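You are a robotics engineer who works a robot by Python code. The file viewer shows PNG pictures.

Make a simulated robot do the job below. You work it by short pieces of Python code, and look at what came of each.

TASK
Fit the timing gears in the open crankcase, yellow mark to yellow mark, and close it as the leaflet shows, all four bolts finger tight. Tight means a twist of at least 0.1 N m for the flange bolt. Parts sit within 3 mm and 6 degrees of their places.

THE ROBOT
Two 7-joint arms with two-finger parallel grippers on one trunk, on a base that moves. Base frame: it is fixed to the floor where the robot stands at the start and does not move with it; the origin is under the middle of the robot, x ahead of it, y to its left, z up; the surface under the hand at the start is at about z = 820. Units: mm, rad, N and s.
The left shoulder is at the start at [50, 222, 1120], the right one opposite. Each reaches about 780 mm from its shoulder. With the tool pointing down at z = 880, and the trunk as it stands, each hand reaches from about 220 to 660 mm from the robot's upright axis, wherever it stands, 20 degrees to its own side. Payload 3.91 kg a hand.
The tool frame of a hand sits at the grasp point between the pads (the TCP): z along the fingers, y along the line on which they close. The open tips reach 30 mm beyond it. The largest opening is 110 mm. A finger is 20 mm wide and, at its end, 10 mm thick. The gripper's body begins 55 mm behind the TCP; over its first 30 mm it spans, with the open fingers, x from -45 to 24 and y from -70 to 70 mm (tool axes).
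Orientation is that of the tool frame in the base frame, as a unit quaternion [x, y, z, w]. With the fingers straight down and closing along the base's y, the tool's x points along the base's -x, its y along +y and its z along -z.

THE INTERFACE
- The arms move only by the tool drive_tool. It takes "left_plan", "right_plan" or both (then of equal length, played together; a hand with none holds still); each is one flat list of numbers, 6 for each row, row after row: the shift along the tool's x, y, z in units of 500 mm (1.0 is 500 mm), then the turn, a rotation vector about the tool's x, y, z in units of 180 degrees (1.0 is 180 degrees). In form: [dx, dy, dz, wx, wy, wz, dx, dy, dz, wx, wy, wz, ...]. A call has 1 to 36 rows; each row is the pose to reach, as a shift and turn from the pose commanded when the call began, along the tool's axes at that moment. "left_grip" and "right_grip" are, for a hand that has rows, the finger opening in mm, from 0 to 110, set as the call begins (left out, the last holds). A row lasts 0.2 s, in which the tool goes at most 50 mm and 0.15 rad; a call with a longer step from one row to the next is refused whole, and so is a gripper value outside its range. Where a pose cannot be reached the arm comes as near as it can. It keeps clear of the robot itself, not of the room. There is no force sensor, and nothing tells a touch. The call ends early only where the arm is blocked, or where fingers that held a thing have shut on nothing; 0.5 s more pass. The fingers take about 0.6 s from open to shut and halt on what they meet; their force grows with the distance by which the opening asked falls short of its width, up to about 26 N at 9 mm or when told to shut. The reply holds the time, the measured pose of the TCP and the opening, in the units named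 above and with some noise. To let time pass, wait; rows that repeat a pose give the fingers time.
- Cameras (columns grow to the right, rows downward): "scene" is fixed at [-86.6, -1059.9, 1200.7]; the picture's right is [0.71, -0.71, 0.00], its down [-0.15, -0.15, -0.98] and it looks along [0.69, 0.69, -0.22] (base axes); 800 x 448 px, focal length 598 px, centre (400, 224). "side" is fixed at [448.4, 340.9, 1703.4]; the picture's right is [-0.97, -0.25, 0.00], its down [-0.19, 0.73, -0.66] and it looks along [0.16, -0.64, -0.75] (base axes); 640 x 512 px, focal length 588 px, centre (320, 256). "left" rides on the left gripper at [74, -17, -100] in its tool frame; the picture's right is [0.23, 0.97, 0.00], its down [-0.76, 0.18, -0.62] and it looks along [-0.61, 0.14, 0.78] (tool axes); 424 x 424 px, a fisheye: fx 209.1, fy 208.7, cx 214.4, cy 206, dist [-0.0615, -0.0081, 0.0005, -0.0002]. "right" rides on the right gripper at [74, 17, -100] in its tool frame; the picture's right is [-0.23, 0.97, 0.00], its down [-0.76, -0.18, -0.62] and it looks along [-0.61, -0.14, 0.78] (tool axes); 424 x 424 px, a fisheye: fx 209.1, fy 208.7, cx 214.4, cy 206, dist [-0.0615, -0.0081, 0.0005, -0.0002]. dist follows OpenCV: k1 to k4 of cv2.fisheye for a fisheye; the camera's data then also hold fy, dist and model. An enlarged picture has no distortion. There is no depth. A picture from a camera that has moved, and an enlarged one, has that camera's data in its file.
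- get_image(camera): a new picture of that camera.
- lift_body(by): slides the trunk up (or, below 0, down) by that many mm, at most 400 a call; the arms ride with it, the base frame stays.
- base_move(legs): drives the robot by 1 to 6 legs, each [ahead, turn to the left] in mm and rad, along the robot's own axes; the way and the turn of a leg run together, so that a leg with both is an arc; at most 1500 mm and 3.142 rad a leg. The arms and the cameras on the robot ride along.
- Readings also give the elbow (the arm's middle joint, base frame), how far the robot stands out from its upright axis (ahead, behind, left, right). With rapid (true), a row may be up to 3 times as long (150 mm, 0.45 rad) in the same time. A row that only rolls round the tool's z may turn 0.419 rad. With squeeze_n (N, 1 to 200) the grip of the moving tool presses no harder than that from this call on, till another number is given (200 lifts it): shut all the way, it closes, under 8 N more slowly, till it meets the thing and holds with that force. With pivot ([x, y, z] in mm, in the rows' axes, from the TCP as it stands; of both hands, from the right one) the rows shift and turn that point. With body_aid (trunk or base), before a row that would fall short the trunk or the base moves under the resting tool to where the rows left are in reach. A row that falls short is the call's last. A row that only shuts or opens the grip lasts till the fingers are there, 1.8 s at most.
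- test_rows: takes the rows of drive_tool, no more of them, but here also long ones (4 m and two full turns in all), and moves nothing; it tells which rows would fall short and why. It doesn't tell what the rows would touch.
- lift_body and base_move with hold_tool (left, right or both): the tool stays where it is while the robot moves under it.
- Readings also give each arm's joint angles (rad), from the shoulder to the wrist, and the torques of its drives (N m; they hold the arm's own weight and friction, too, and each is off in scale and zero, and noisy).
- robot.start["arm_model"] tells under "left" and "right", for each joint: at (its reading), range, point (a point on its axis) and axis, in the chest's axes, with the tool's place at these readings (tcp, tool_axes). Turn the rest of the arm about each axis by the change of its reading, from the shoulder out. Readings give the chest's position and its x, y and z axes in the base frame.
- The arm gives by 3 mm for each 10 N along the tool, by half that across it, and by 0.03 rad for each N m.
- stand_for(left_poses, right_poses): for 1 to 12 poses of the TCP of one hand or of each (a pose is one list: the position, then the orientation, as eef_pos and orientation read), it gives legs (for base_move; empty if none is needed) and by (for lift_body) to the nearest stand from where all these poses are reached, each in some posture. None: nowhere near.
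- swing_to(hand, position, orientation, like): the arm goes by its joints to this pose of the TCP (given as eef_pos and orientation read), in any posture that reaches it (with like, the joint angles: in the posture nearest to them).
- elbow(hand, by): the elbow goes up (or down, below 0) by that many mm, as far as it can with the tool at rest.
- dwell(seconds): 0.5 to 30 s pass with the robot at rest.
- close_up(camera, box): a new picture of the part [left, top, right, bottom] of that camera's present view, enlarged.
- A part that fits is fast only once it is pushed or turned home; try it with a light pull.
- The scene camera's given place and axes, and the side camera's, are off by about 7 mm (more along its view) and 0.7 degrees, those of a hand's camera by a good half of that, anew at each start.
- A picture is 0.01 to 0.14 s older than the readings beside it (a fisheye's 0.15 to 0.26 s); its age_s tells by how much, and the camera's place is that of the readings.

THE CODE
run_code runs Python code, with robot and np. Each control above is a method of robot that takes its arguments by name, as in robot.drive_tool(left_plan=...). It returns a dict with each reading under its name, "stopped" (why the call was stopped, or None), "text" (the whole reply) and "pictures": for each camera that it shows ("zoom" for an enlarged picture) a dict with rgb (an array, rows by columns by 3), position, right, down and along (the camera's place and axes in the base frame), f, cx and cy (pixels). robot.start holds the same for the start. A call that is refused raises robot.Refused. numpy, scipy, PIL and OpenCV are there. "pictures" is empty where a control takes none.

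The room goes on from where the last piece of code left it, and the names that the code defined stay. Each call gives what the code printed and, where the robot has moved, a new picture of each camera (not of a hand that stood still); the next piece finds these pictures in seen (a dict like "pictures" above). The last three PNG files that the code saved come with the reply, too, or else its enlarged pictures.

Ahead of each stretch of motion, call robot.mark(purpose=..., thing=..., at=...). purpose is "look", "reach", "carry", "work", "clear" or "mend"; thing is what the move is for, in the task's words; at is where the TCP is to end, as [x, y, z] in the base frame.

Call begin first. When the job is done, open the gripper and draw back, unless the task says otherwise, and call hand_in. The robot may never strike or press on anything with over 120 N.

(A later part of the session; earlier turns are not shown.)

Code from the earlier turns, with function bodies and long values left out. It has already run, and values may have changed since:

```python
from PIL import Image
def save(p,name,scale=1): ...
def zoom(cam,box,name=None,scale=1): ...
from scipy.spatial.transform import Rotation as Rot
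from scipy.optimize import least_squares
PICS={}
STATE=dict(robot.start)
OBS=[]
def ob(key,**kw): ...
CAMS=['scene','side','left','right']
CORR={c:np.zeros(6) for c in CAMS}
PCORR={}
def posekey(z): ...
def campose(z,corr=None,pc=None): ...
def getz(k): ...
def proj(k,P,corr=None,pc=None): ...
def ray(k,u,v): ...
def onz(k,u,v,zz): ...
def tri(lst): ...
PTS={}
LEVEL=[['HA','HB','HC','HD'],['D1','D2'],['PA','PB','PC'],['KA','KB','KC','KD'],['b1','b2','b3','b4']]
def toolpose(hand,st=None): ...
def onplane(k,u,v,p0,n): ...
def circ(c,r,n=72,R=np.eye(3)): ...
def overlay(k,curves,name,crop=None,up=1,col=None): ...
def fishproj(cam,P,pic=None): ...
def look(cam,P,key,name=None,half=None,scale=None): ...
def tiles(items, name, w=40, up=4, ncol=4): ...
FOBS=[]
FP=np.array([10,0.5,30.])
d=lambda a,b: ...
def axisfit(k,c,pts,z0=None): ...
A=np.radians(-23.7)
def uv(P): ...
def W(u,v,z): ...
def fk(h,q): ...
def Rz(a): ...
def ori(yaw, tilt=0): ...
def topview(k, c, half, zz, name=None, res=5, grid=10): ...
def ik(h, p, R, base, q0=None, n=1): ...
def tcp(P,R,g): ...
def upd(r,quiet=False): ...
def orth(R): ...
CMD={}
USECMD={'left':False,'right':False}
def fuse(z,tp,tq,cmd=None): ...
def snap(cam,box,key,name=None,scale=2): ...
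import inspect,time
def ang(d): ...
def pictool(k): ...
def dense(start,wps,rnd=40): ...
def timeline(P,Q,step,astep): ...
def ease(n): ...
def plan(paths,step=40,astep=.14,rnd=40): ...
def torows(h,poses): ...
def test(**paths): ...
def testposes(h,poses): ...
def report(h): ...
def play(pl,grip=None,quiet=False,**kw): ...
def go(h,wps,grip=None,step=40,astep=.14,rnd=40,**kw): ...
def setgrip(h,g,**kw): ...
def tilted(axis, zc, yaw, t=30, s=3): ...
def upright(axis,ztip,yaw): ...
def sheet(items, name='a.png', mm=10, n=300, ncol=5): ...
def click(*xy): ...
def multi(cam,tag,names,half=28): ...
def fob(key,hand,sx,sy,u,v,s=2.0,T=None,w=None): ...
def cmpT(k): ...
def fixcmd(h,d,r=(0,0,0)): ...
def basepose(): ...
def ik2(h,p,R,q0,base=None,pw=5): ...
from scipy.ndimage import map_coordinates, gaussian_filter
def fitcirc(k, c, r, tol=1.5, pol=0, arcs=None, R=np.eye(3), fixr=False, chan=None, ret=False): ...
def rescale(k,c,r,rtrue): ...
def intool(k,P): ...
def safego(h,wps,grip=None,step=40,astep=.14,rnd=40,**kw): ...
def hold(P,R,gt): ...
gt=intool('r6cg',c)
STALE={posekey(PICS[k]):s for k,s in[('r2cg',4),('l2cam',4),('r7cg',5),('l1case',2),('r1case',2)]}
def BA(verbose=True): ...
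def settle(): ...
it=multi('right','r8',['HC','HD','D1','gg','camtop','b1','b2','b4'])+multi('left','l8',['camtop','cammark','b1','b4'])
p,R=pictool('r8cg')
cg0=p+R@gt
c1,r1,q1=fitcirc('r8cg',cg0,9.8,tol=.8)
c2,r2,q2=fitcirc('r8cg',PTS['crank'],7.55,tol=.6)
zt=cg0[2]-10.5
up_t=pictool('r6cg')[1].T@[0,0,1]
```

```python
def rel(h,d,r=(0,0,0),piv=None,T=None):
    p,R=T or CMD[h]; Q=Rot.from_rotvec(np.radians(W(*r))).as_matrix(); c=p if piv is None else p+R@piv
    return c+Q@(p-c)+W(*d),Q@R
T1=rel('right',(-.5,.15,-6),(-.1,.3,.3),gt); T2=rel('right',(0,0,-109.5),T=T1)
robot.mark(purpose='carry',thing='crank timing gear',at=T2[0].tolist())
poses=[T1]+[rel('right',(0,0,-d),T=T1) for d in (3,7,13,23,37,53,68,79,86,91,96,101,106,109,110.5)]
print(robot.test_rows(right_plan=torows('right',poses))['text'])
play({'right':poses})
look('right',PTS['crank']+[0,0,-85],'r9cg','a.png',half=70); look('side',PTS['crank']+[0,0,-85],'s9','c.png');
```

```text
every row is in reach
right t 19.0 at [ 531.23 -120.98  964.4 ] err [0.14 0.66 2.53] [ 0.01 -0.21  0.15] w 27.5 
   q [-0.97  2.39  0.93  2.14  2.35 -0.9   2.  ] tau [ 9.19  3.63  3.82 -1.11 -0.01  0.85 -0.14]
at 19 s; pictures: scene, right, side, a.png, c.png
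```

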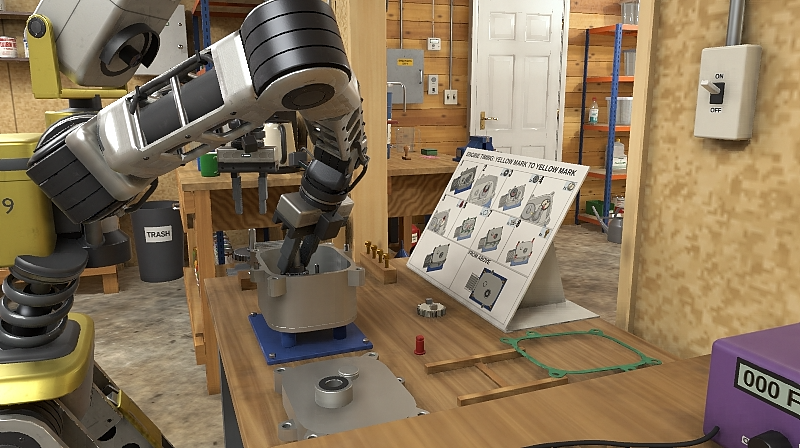

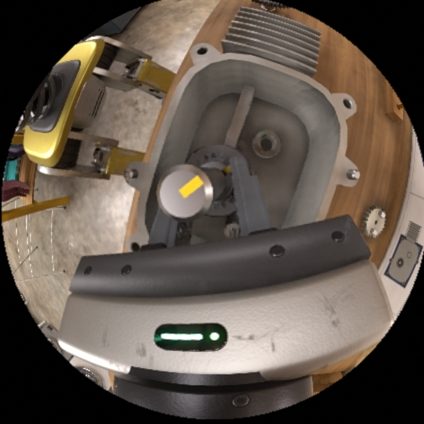

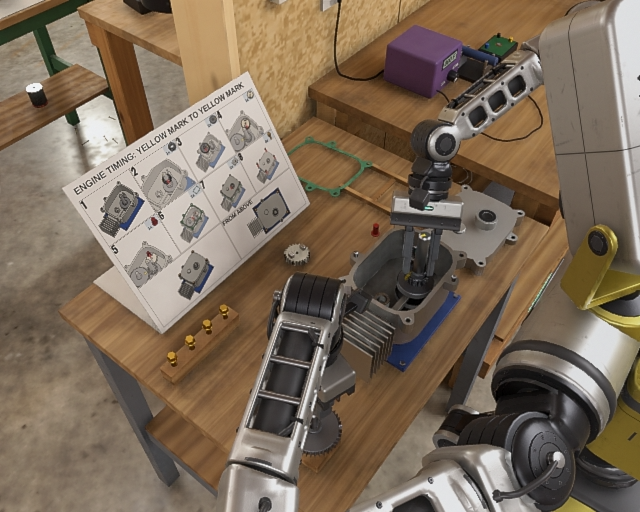

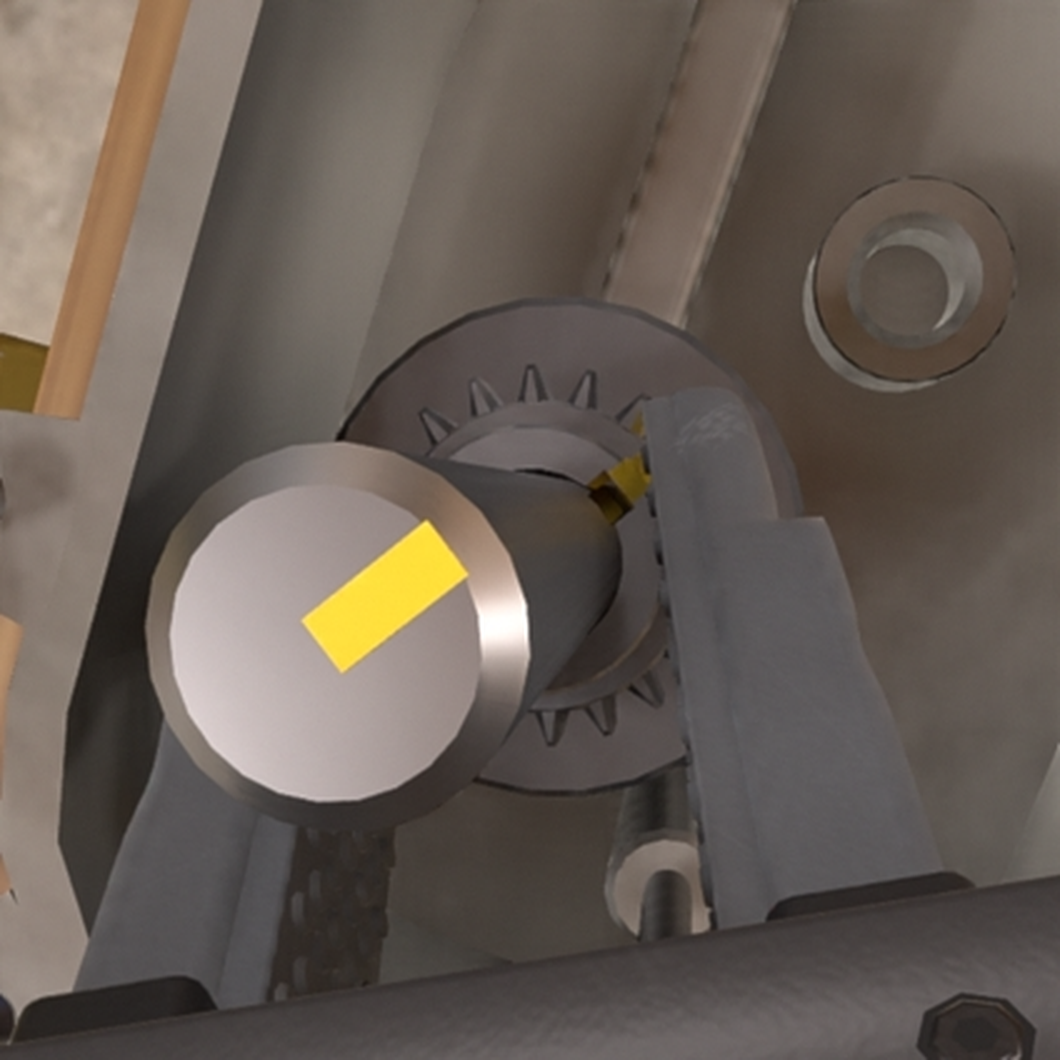

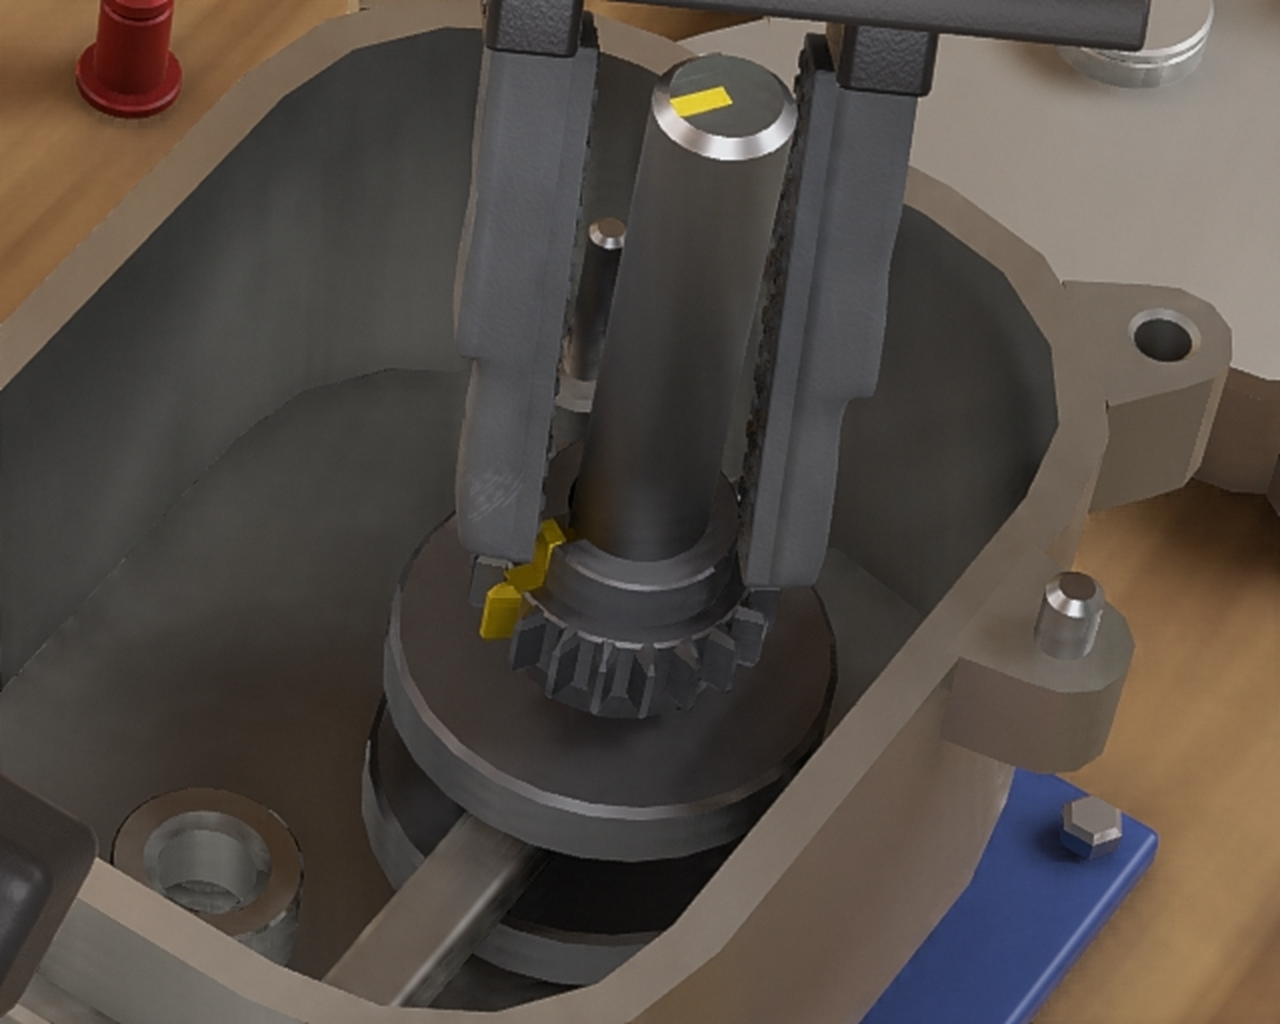

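```python
print('hub edge',axisfit('s9',PTS['crank'],[(640,588),(600,583),(570,565),(690,578),(715,560)],z0=940))
print('hub inner',axisfit('s9',PTS['crank'],[(640,560),(600,553),(690,548)],z0=940))
cc=lambda z:np.r_[PTS['crank'][:2],z]
overlay('s9',[circ(cc(939.5),14),circ(cc(930.5),17),circ(cc(920.5),21.8)],'a.png',crop=(440,440,840,760),up=2.5)
```

```text
hub edge [936.37  11.99   0.61]
hub inner [938.98   9.07   0.61]
at 19 s; pictures: a.png
```

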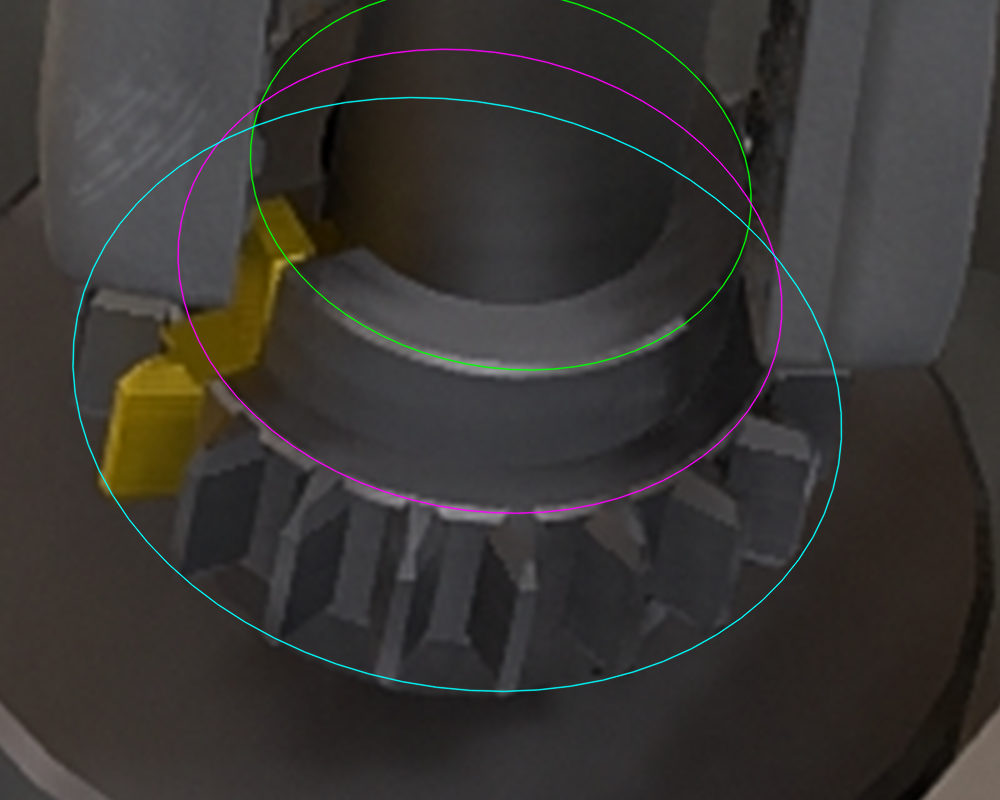

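```python
Tup=rel('right',(28,-48,125))
robot.mark(purpose='clear',thing='crank timing gear',at=Tup[0].tolist())
play({'right':[rel('right',(0,0,1))]},{'right':38})
safego('right',[rel('right',(4,-7,40)),Tup],step=35,rnd=20)
look('side',PTS['crank']+[0,0,-85],'s10','c.png')
wait_r=tilted(PTS['gg'],1000,-98.2)
q0=np.array(STATE['right_joint angles']); q1,e,el=ik2('right',*wait_r,[1.3,.6,-1.3,1.3,1.7,-1.2,2.3]); print(q1,e,el)
b=basepose()
for t in np.linspace(0,1,9):
    p_,R_,pts,_=fk('right',q0+(q1-q0)*t); f=lambda x:uv(Rz(b[2])@x+[b[0],b[1],b[3]]).round(); print(t,f(p_),f(pts[3]))
for dz in (0,-60,-120):
    print(dz,ik2('right',*tilted(PTS['gg'],821,-98.2),q0,b[:3]+(b[3]+dz,)))
```

```text
right t 19.8 at [ 532.27 -121.61  962.6 ] err [ 1.18  0.03 -0.27] [ 0.01 -0.21  0.15] w 37.5 
   q [-0.97  2.39  0.92  2.14  2.35 -0.89  2.  ] tau [11.22  3.21  4.75 -0.91  0.22  0.22  0.01]
right t 21.5 at [ 558.2  -167.24 1087.1 ] err [-0.89  2.4   0.23] [ 0.01 -0.21  0.15] w 37.5 
   q [-0.77  2.27  1.05  1.94  2.56 -1.32  1.93] tau [10.89  4.43  5.18 -2.05  0.32  0.11  0.  ]
[ 1.74  0.5  -1.59  1.25  2.02 -1.26  2.46] 0.0 [ 542. -380. 1162.]
0.0 [ 559. -169. 1088.] [ 426. -476. 1256.]
0.125 [ 607. -272. 1111.] [ 357. -519. 1242.]
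0.25 [ 625. -361. 1108.] [ 309. -548. 1195.]
0.375 [ 639. -408. 1075.] [ 297. -560. 1130.]
0.5 [ 668. -396. 1031.] [ 324. -553. 1071.]
0.625 [ 707. -331. 1002.] [ 382. -529. 1038.]
0.75 [ 739. -239.  998.] [ 452. -489. 1043.]
0.875 [ 756. -152. 1009.] [ 511. -438. 1088.]
1.0 [ 772.  -98. 1031.] [ 542. -380. 1162.]
0 (array([-1.15,  2.57,  0.73,  1.64,  2.46, -0.52,  2.17]), np.float64(81.5), array([ 516., -408., 1206.]))
-60 (array([-1.15,  2.57,  0.86,  1.57,  2.4 , -0.67,  2.25]), np.float64(55.2), array([ 516., -406., 1149.]))
-120 (array([-1.15,  2.57,  1.01,  1.49,  2.34, -0.85,  2.33]), np.float64(37.5), array([ 516., -404., 1091.]))
at 21 s; pictures: scene, right, side, c.png
```

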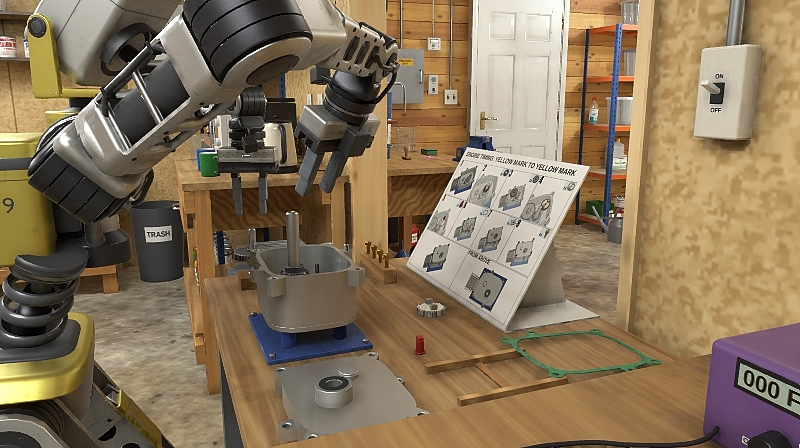

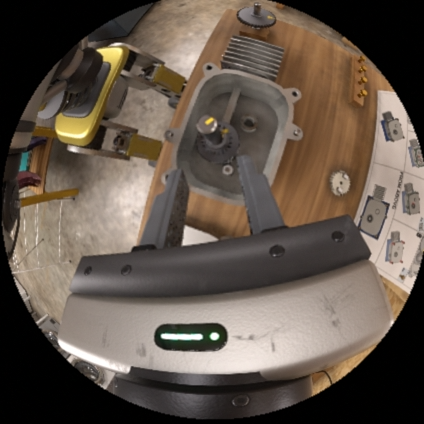

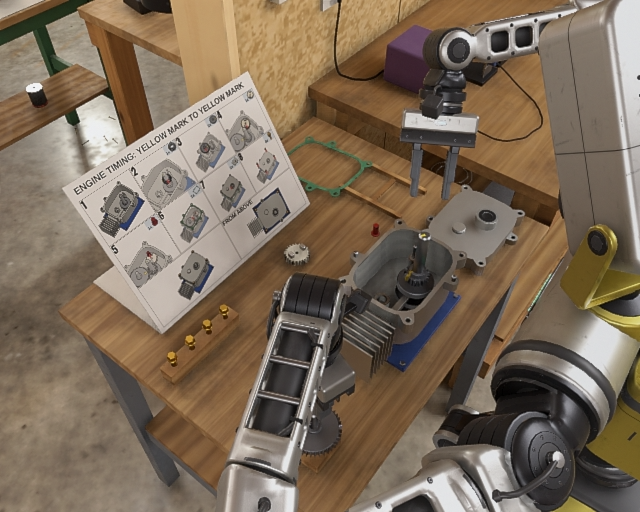

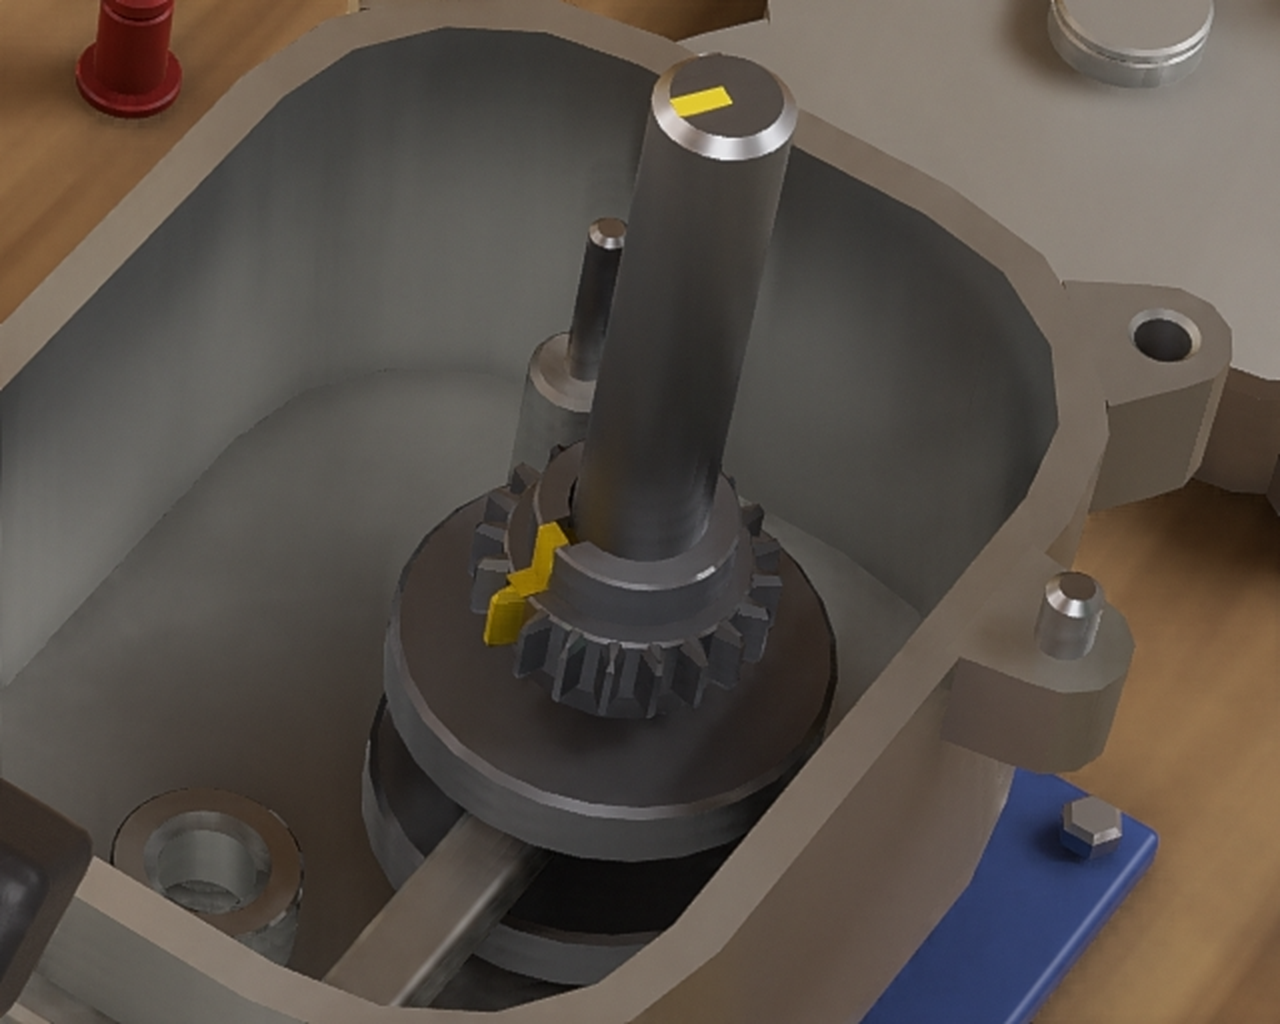

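```python
robot.mark(purpose='reach',thing='governor gear',at=wait_r[0].tolist())
def swing(h,T,like):
    r=upd(robot.swing_to(hand=h,position=[float(x) for x in T[0]],orientation=[float(x) for x in Rot.from_matrix(T[1]).as_quat()],like=[float(x) for x in like])); CMD[h]=T; report(h); return r
try:
    r=swing('right',wait_r,[1.45,0.53,-1.1,1.25,1.7,-1.4,2.35]); print(r['text'])
except robot.Refused as e: print('refused',e)
```

```text
right t 26.5 at [ 772.22  -97.75 1030.3 ] err [ 0.53  0.53 -0.58] [-0.18 -0.03  0.21] w 37.5 
   q [ 1.52  0.46 -1.19  1.24  1.71 -1.47  2.52] tau [16.67  1.45  5.71  0.47  0.24  0.63 -0.03]
t: 26.5
left_eef_pos: [541.2, -24.0, 998.5]
left_orientation: [-0.409, 0.913, 0.001, -0.001]
left_gripper_width: 35.4
left_joint angles: [2.133, 1.157, -1.873, 2.363, 1.881, -1.571, 2.402]
left_joint torques: [4.74, -2.36, 5.43, -1.52, 0.06, 0.13, 0.09]
left_elbow: [519.0, 264.4, 1184.1]
right_eef_pos: [667.8, -399.9, 1030.3]
right_orientation: [0.844, 0.471, 0.225, -0.125]
right_gripper_width: 37.5
right_joint angles: [1.518, 0.459, -1.19, 1.241, 1.714, -1.47, 2.52]
right_joint torques: [16.67, 1.45, 5.71, 0.47, 0.24, 0.63, -0.03]
right_elbow: [353.8, -559.5, 1110.4]
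trunk travel left (down, up): [-356.0, 127.0]
robot x, y, heading: [179.5, -123.7, -0.387]
stands out: [610.0, 293.0, 549.0, 410.0]
chest position: [179.7, -124.6, 1115.6]
chest axes: [[0.9263, -0.3768, 0.0], [0.3768, 0.9263, 0.0001], [0.0, -0.0001, 1.0]]
at 26 s; pictures: scene, right, side
```

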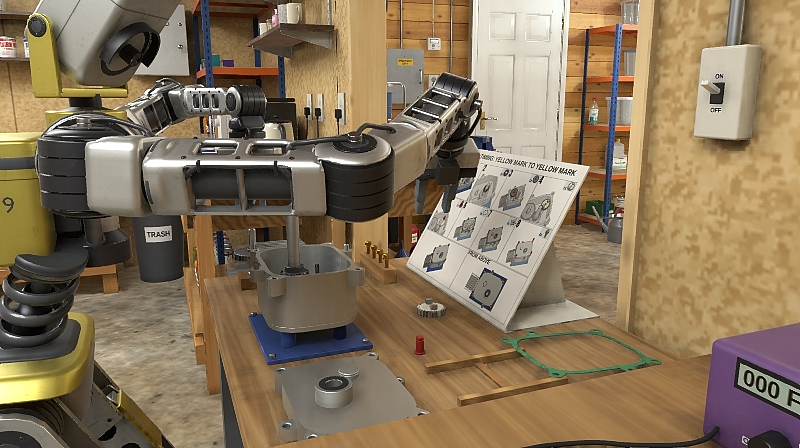

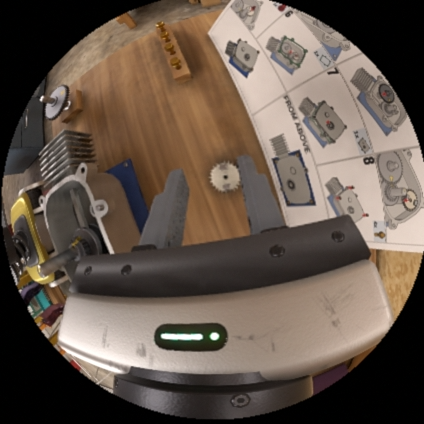

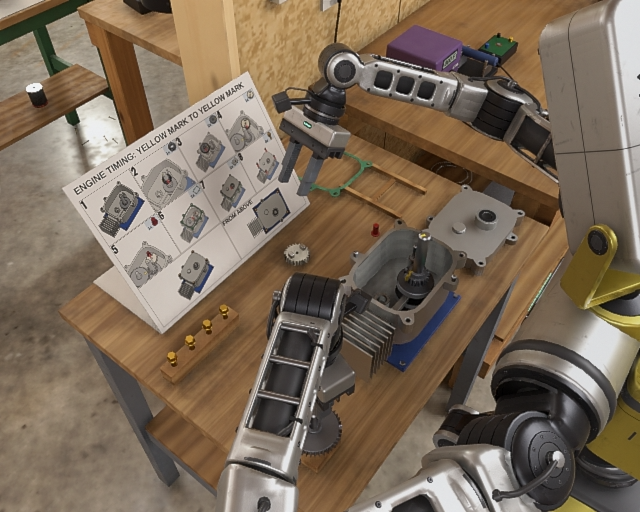

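```python
look('left',PTS['camtop']-[0,0,30],'l11',half=55); look('right',PTS['camtop']-[0,0,60],'r11cam','a.png',half=25)
ct=PTS['camtop']
for k in('l11','s_cam','l1cam'):
    c,r_,q=fitcirc(k,ct-[0,0,46.3],36.5,tol=1); c2,r2,q2=fitcirc(k,ct,5,tol=.9); print(k,uv(c),r_,q,uv(c2),r2,q2)
def toothphase(k,c,r0,r1,n,arcs=None,R=np.eye(3),chan=None):
    z=getz(k); im=z['rgb'].astype(float); im=im.mean(2) if chan is None else im@np.array(chan,float); out=[]
    for x,y in arcs or [(0,360)]:
        a=np.radians(np.arange(x,y,.25)); d=np.stack([np.cos(a+A),np.sin(a+A)],1)@R[:,:2].T
        m=proj(k,c+d[:,None]*np.linspace(r0,r1,5)[None,:,None])/z['scale']-.5
        I=map_coordinates(im,[m[...,1],m[...,0]],order=1).mean(1); I=I-I.mean(); out.append((np.degrees(np.angle((I*np.exp(1j*n*a)).sum()))/n)%(360/n))
    return np.array(out)
im=topview('l11',uv(ct),48,889,res=11); im2=topview('s10',uv(PTS['crank']),24,929,res=22); Image.fromarray(np.hstack([im,im2])).save('b.png')
print(ang(uv(PTS['cammark']-ct)))
```

```text
l11 [505.61 197.79 891.07] 36.859333624774976 0.8 [505.64 197.74 937.37] 5.0372520236584855 0.86
s_cam [505.23 197.6  891.07] 36.55041471915636 0.94 [505.16 197.6  937.37] 4.9857918247307085 0.98
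l1cam [505.31 197.9  891.07] 36.581328727657585 0.67 [505.24 197.75 937.37] 4.980363386290398 0.74
10.092382456609137
at 26 s; pictures: a.png
```

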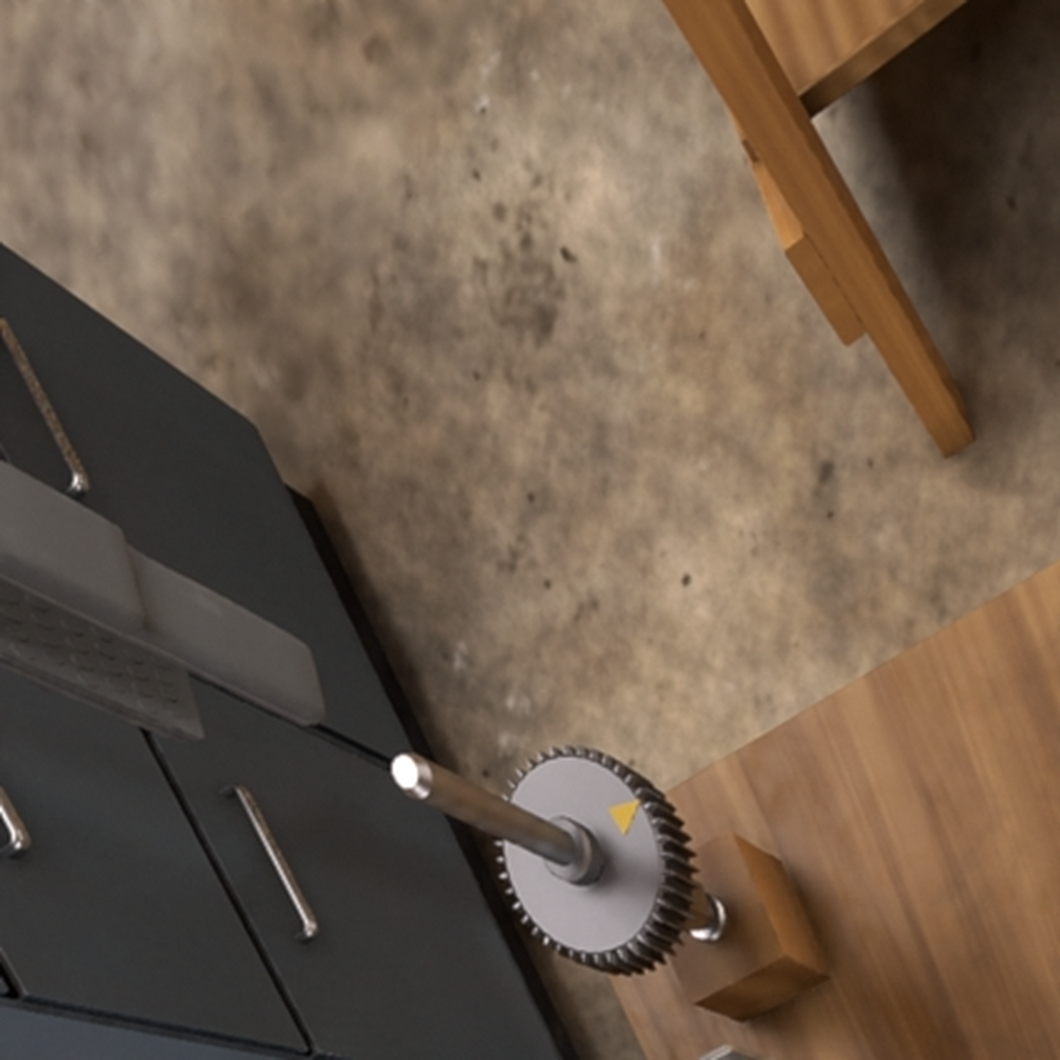

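View /workdir/runs/start0/b.png

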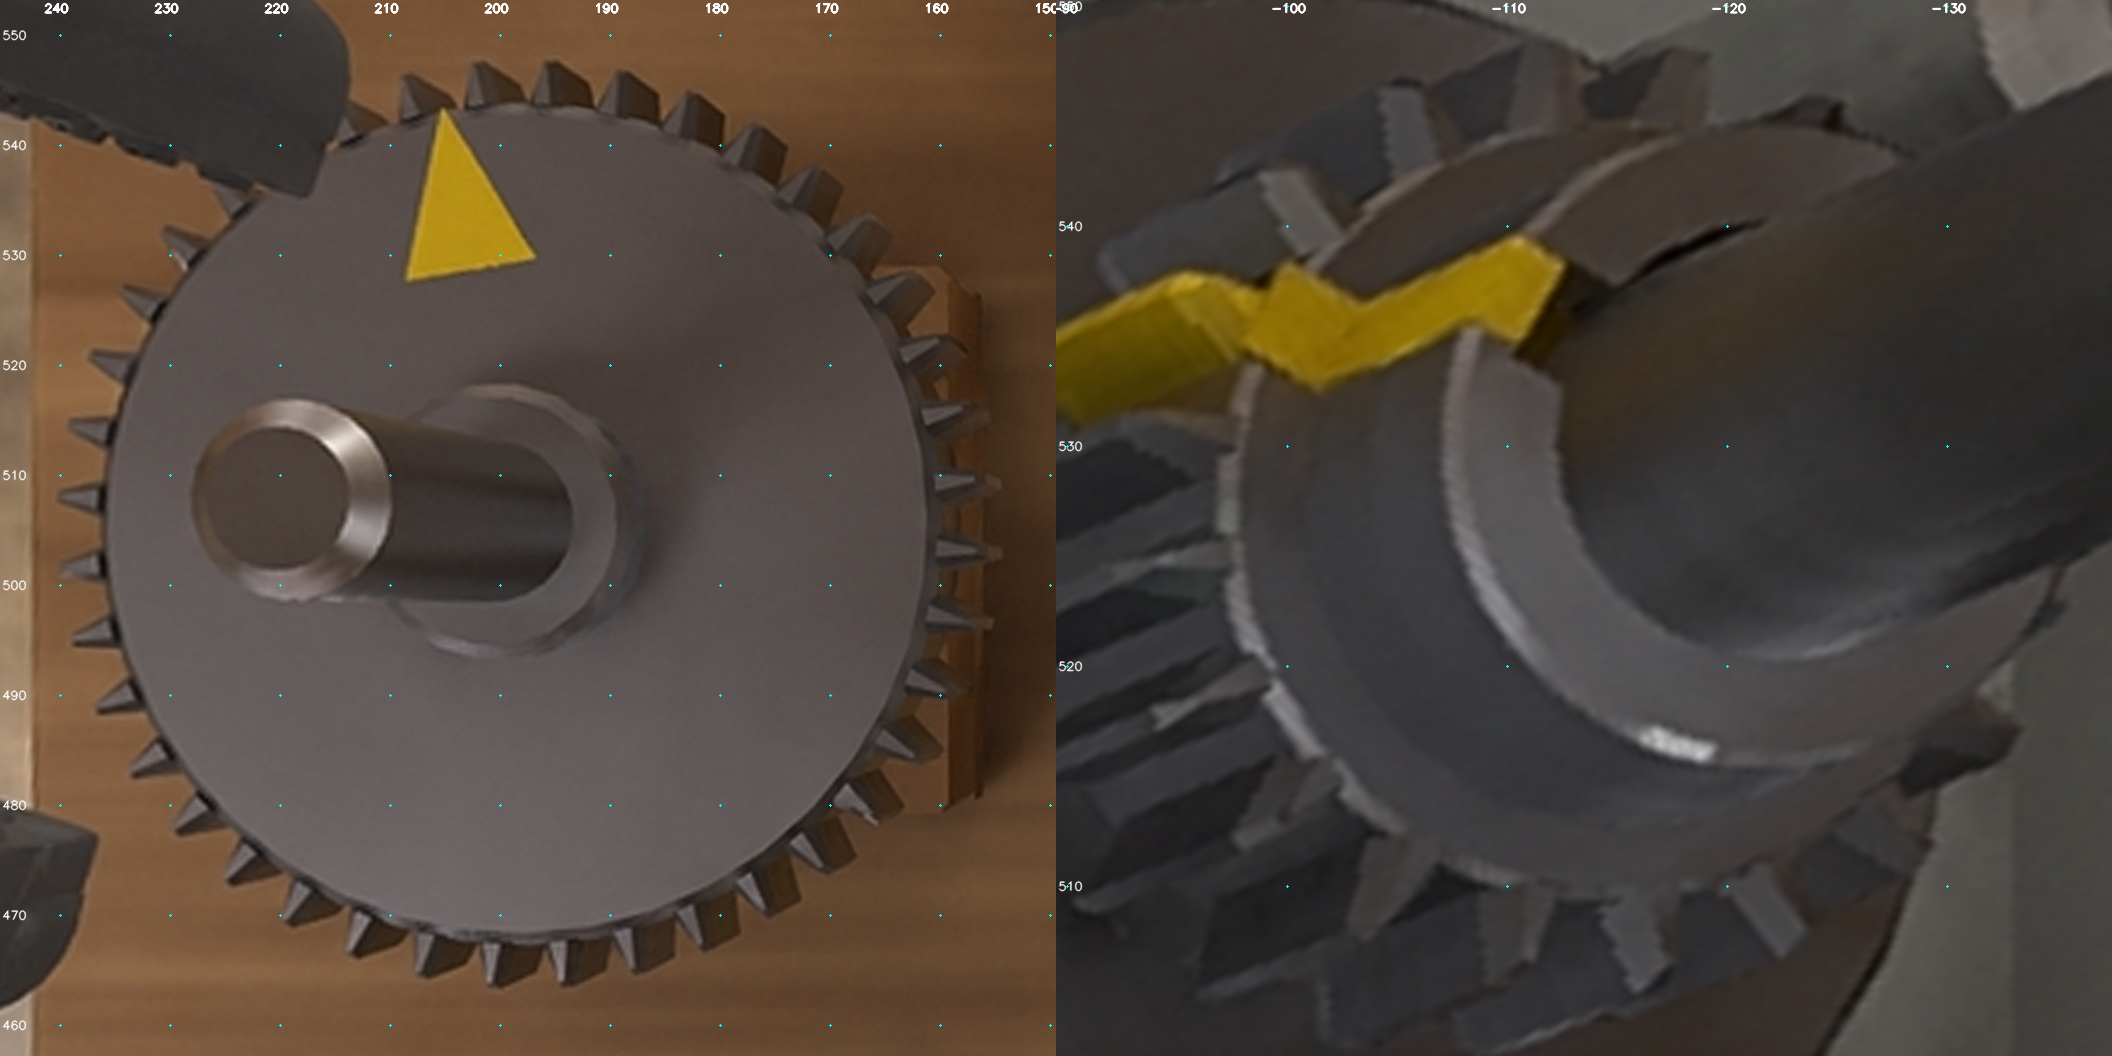

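```python
fixcmd('left',(.1,-.5,-.1),(0,.03,-.12))
g=upright(PTS['camtop'],914,72)
robot.mark(purpose='reach',thing='cam timing gear',at=g[0].tolist())
safego('left',[g],step=25,grip=30)
setgrip('left',0)
look('left',PTS['camtop']-[0,0,35],'l12','a.png',half=70);
```

```text
left t 27.7 at [504.8  196.47 944.  ] err [-0.46 -1.03  0.  ] [-0.15 -0.17  0.01] w 29.9 
   q [ 2.    1.18 -1.95  2.41  1.69 -1.46  2.42] tau [ 4.77 -1.75  4.95 -0.65 -0.04  0.2   0.06]
left t 28.2 at [504.63 196.62 944.  ] err [-0.64 -0.89  0.  ] [-0.15 -0.17 -0.14] w 13.4 
   q [ 2.    1.18 -1.95  2.41  1.69 -1.46  2.42] tau [ 5.22 -1.4   5.36 -0.27 -0.05  0.19  0.13]
at 28 s; pictures: scene, left, side, a.png
```

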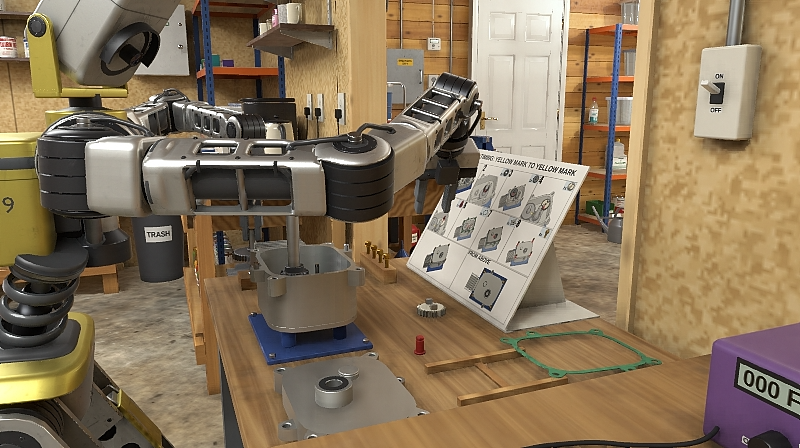

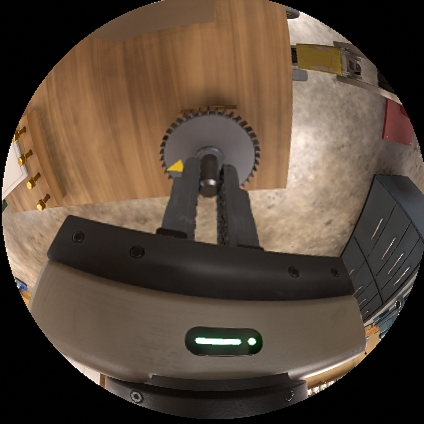

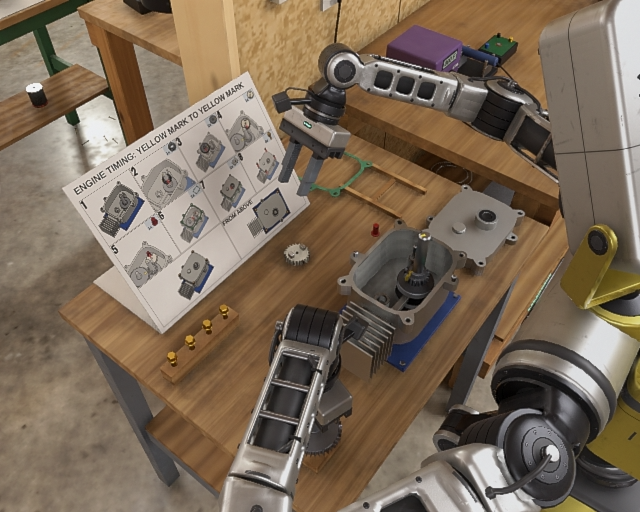

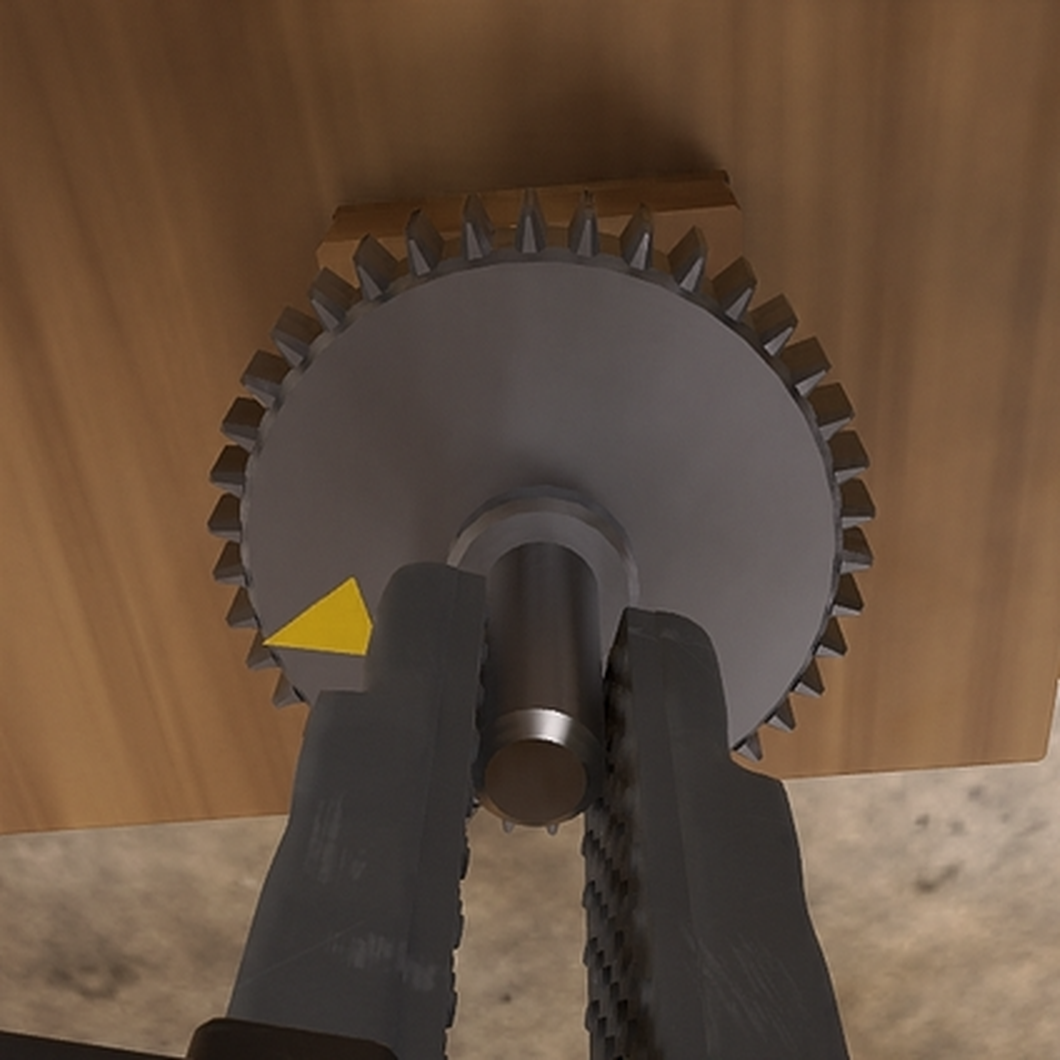

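```python
c,r_,q=fitcirc('l12',ct-[0,0,46.3],36.6,tol=1,arcs=[(150,360)]); c2,r2,q2=fitcirc('l12',ct,5,tol=.9)
camd=intool('l12',c); camt=intool('l12',c2); print(camd,r_,q,camt,r2,q2, ang(uv(onz('l12',262,644,891.5)-c)))
T=upright(PTS['bore'],1038,-62.5)
robot.mark(purpose='carry',thing='cam timing gear',at=upright(PTS['bore'],953,-62.5)[0].tolist())
safego('left',[rel('left',(0,0,75)),(W(515,150,1100),ori(45)),(W(558,-58,1100),ori(-62.5)),T],step=36,rnd=25)
settle()
look('left',PTS['bore']*[1,1,0]+[0,0,1025],'l13','a.png',half=70); look('scene',PTS['bore']*[1,1,0]+[0,0,975],'c13','b.png'); look('right',PTS['bore']*[1,1,0]+[0,0,965],'r13','c.png',half=22);
```

```text
[-0.02  0.2  53.86] 36.93464257493371 0.73 [ 0.18 -0.02  7.56] 5.0368374401982425 0.79 9.806334395281885
left t 33.1 at [ 558.81  -63.65 1067.4 ] err [-0.72 -0.72 -0.6 ] [ 0.03 -0.25  0.09] w 13.4 
   q [ 1.93  0.18 -1.47  1.72  1.95 -1.67  0.46] tau [ 8.92  3.49  7.82 -1.86 -0.02  0.09  0.08]
at 34 s; pictures: scene, left, side, a.png, b.png, c.png
```

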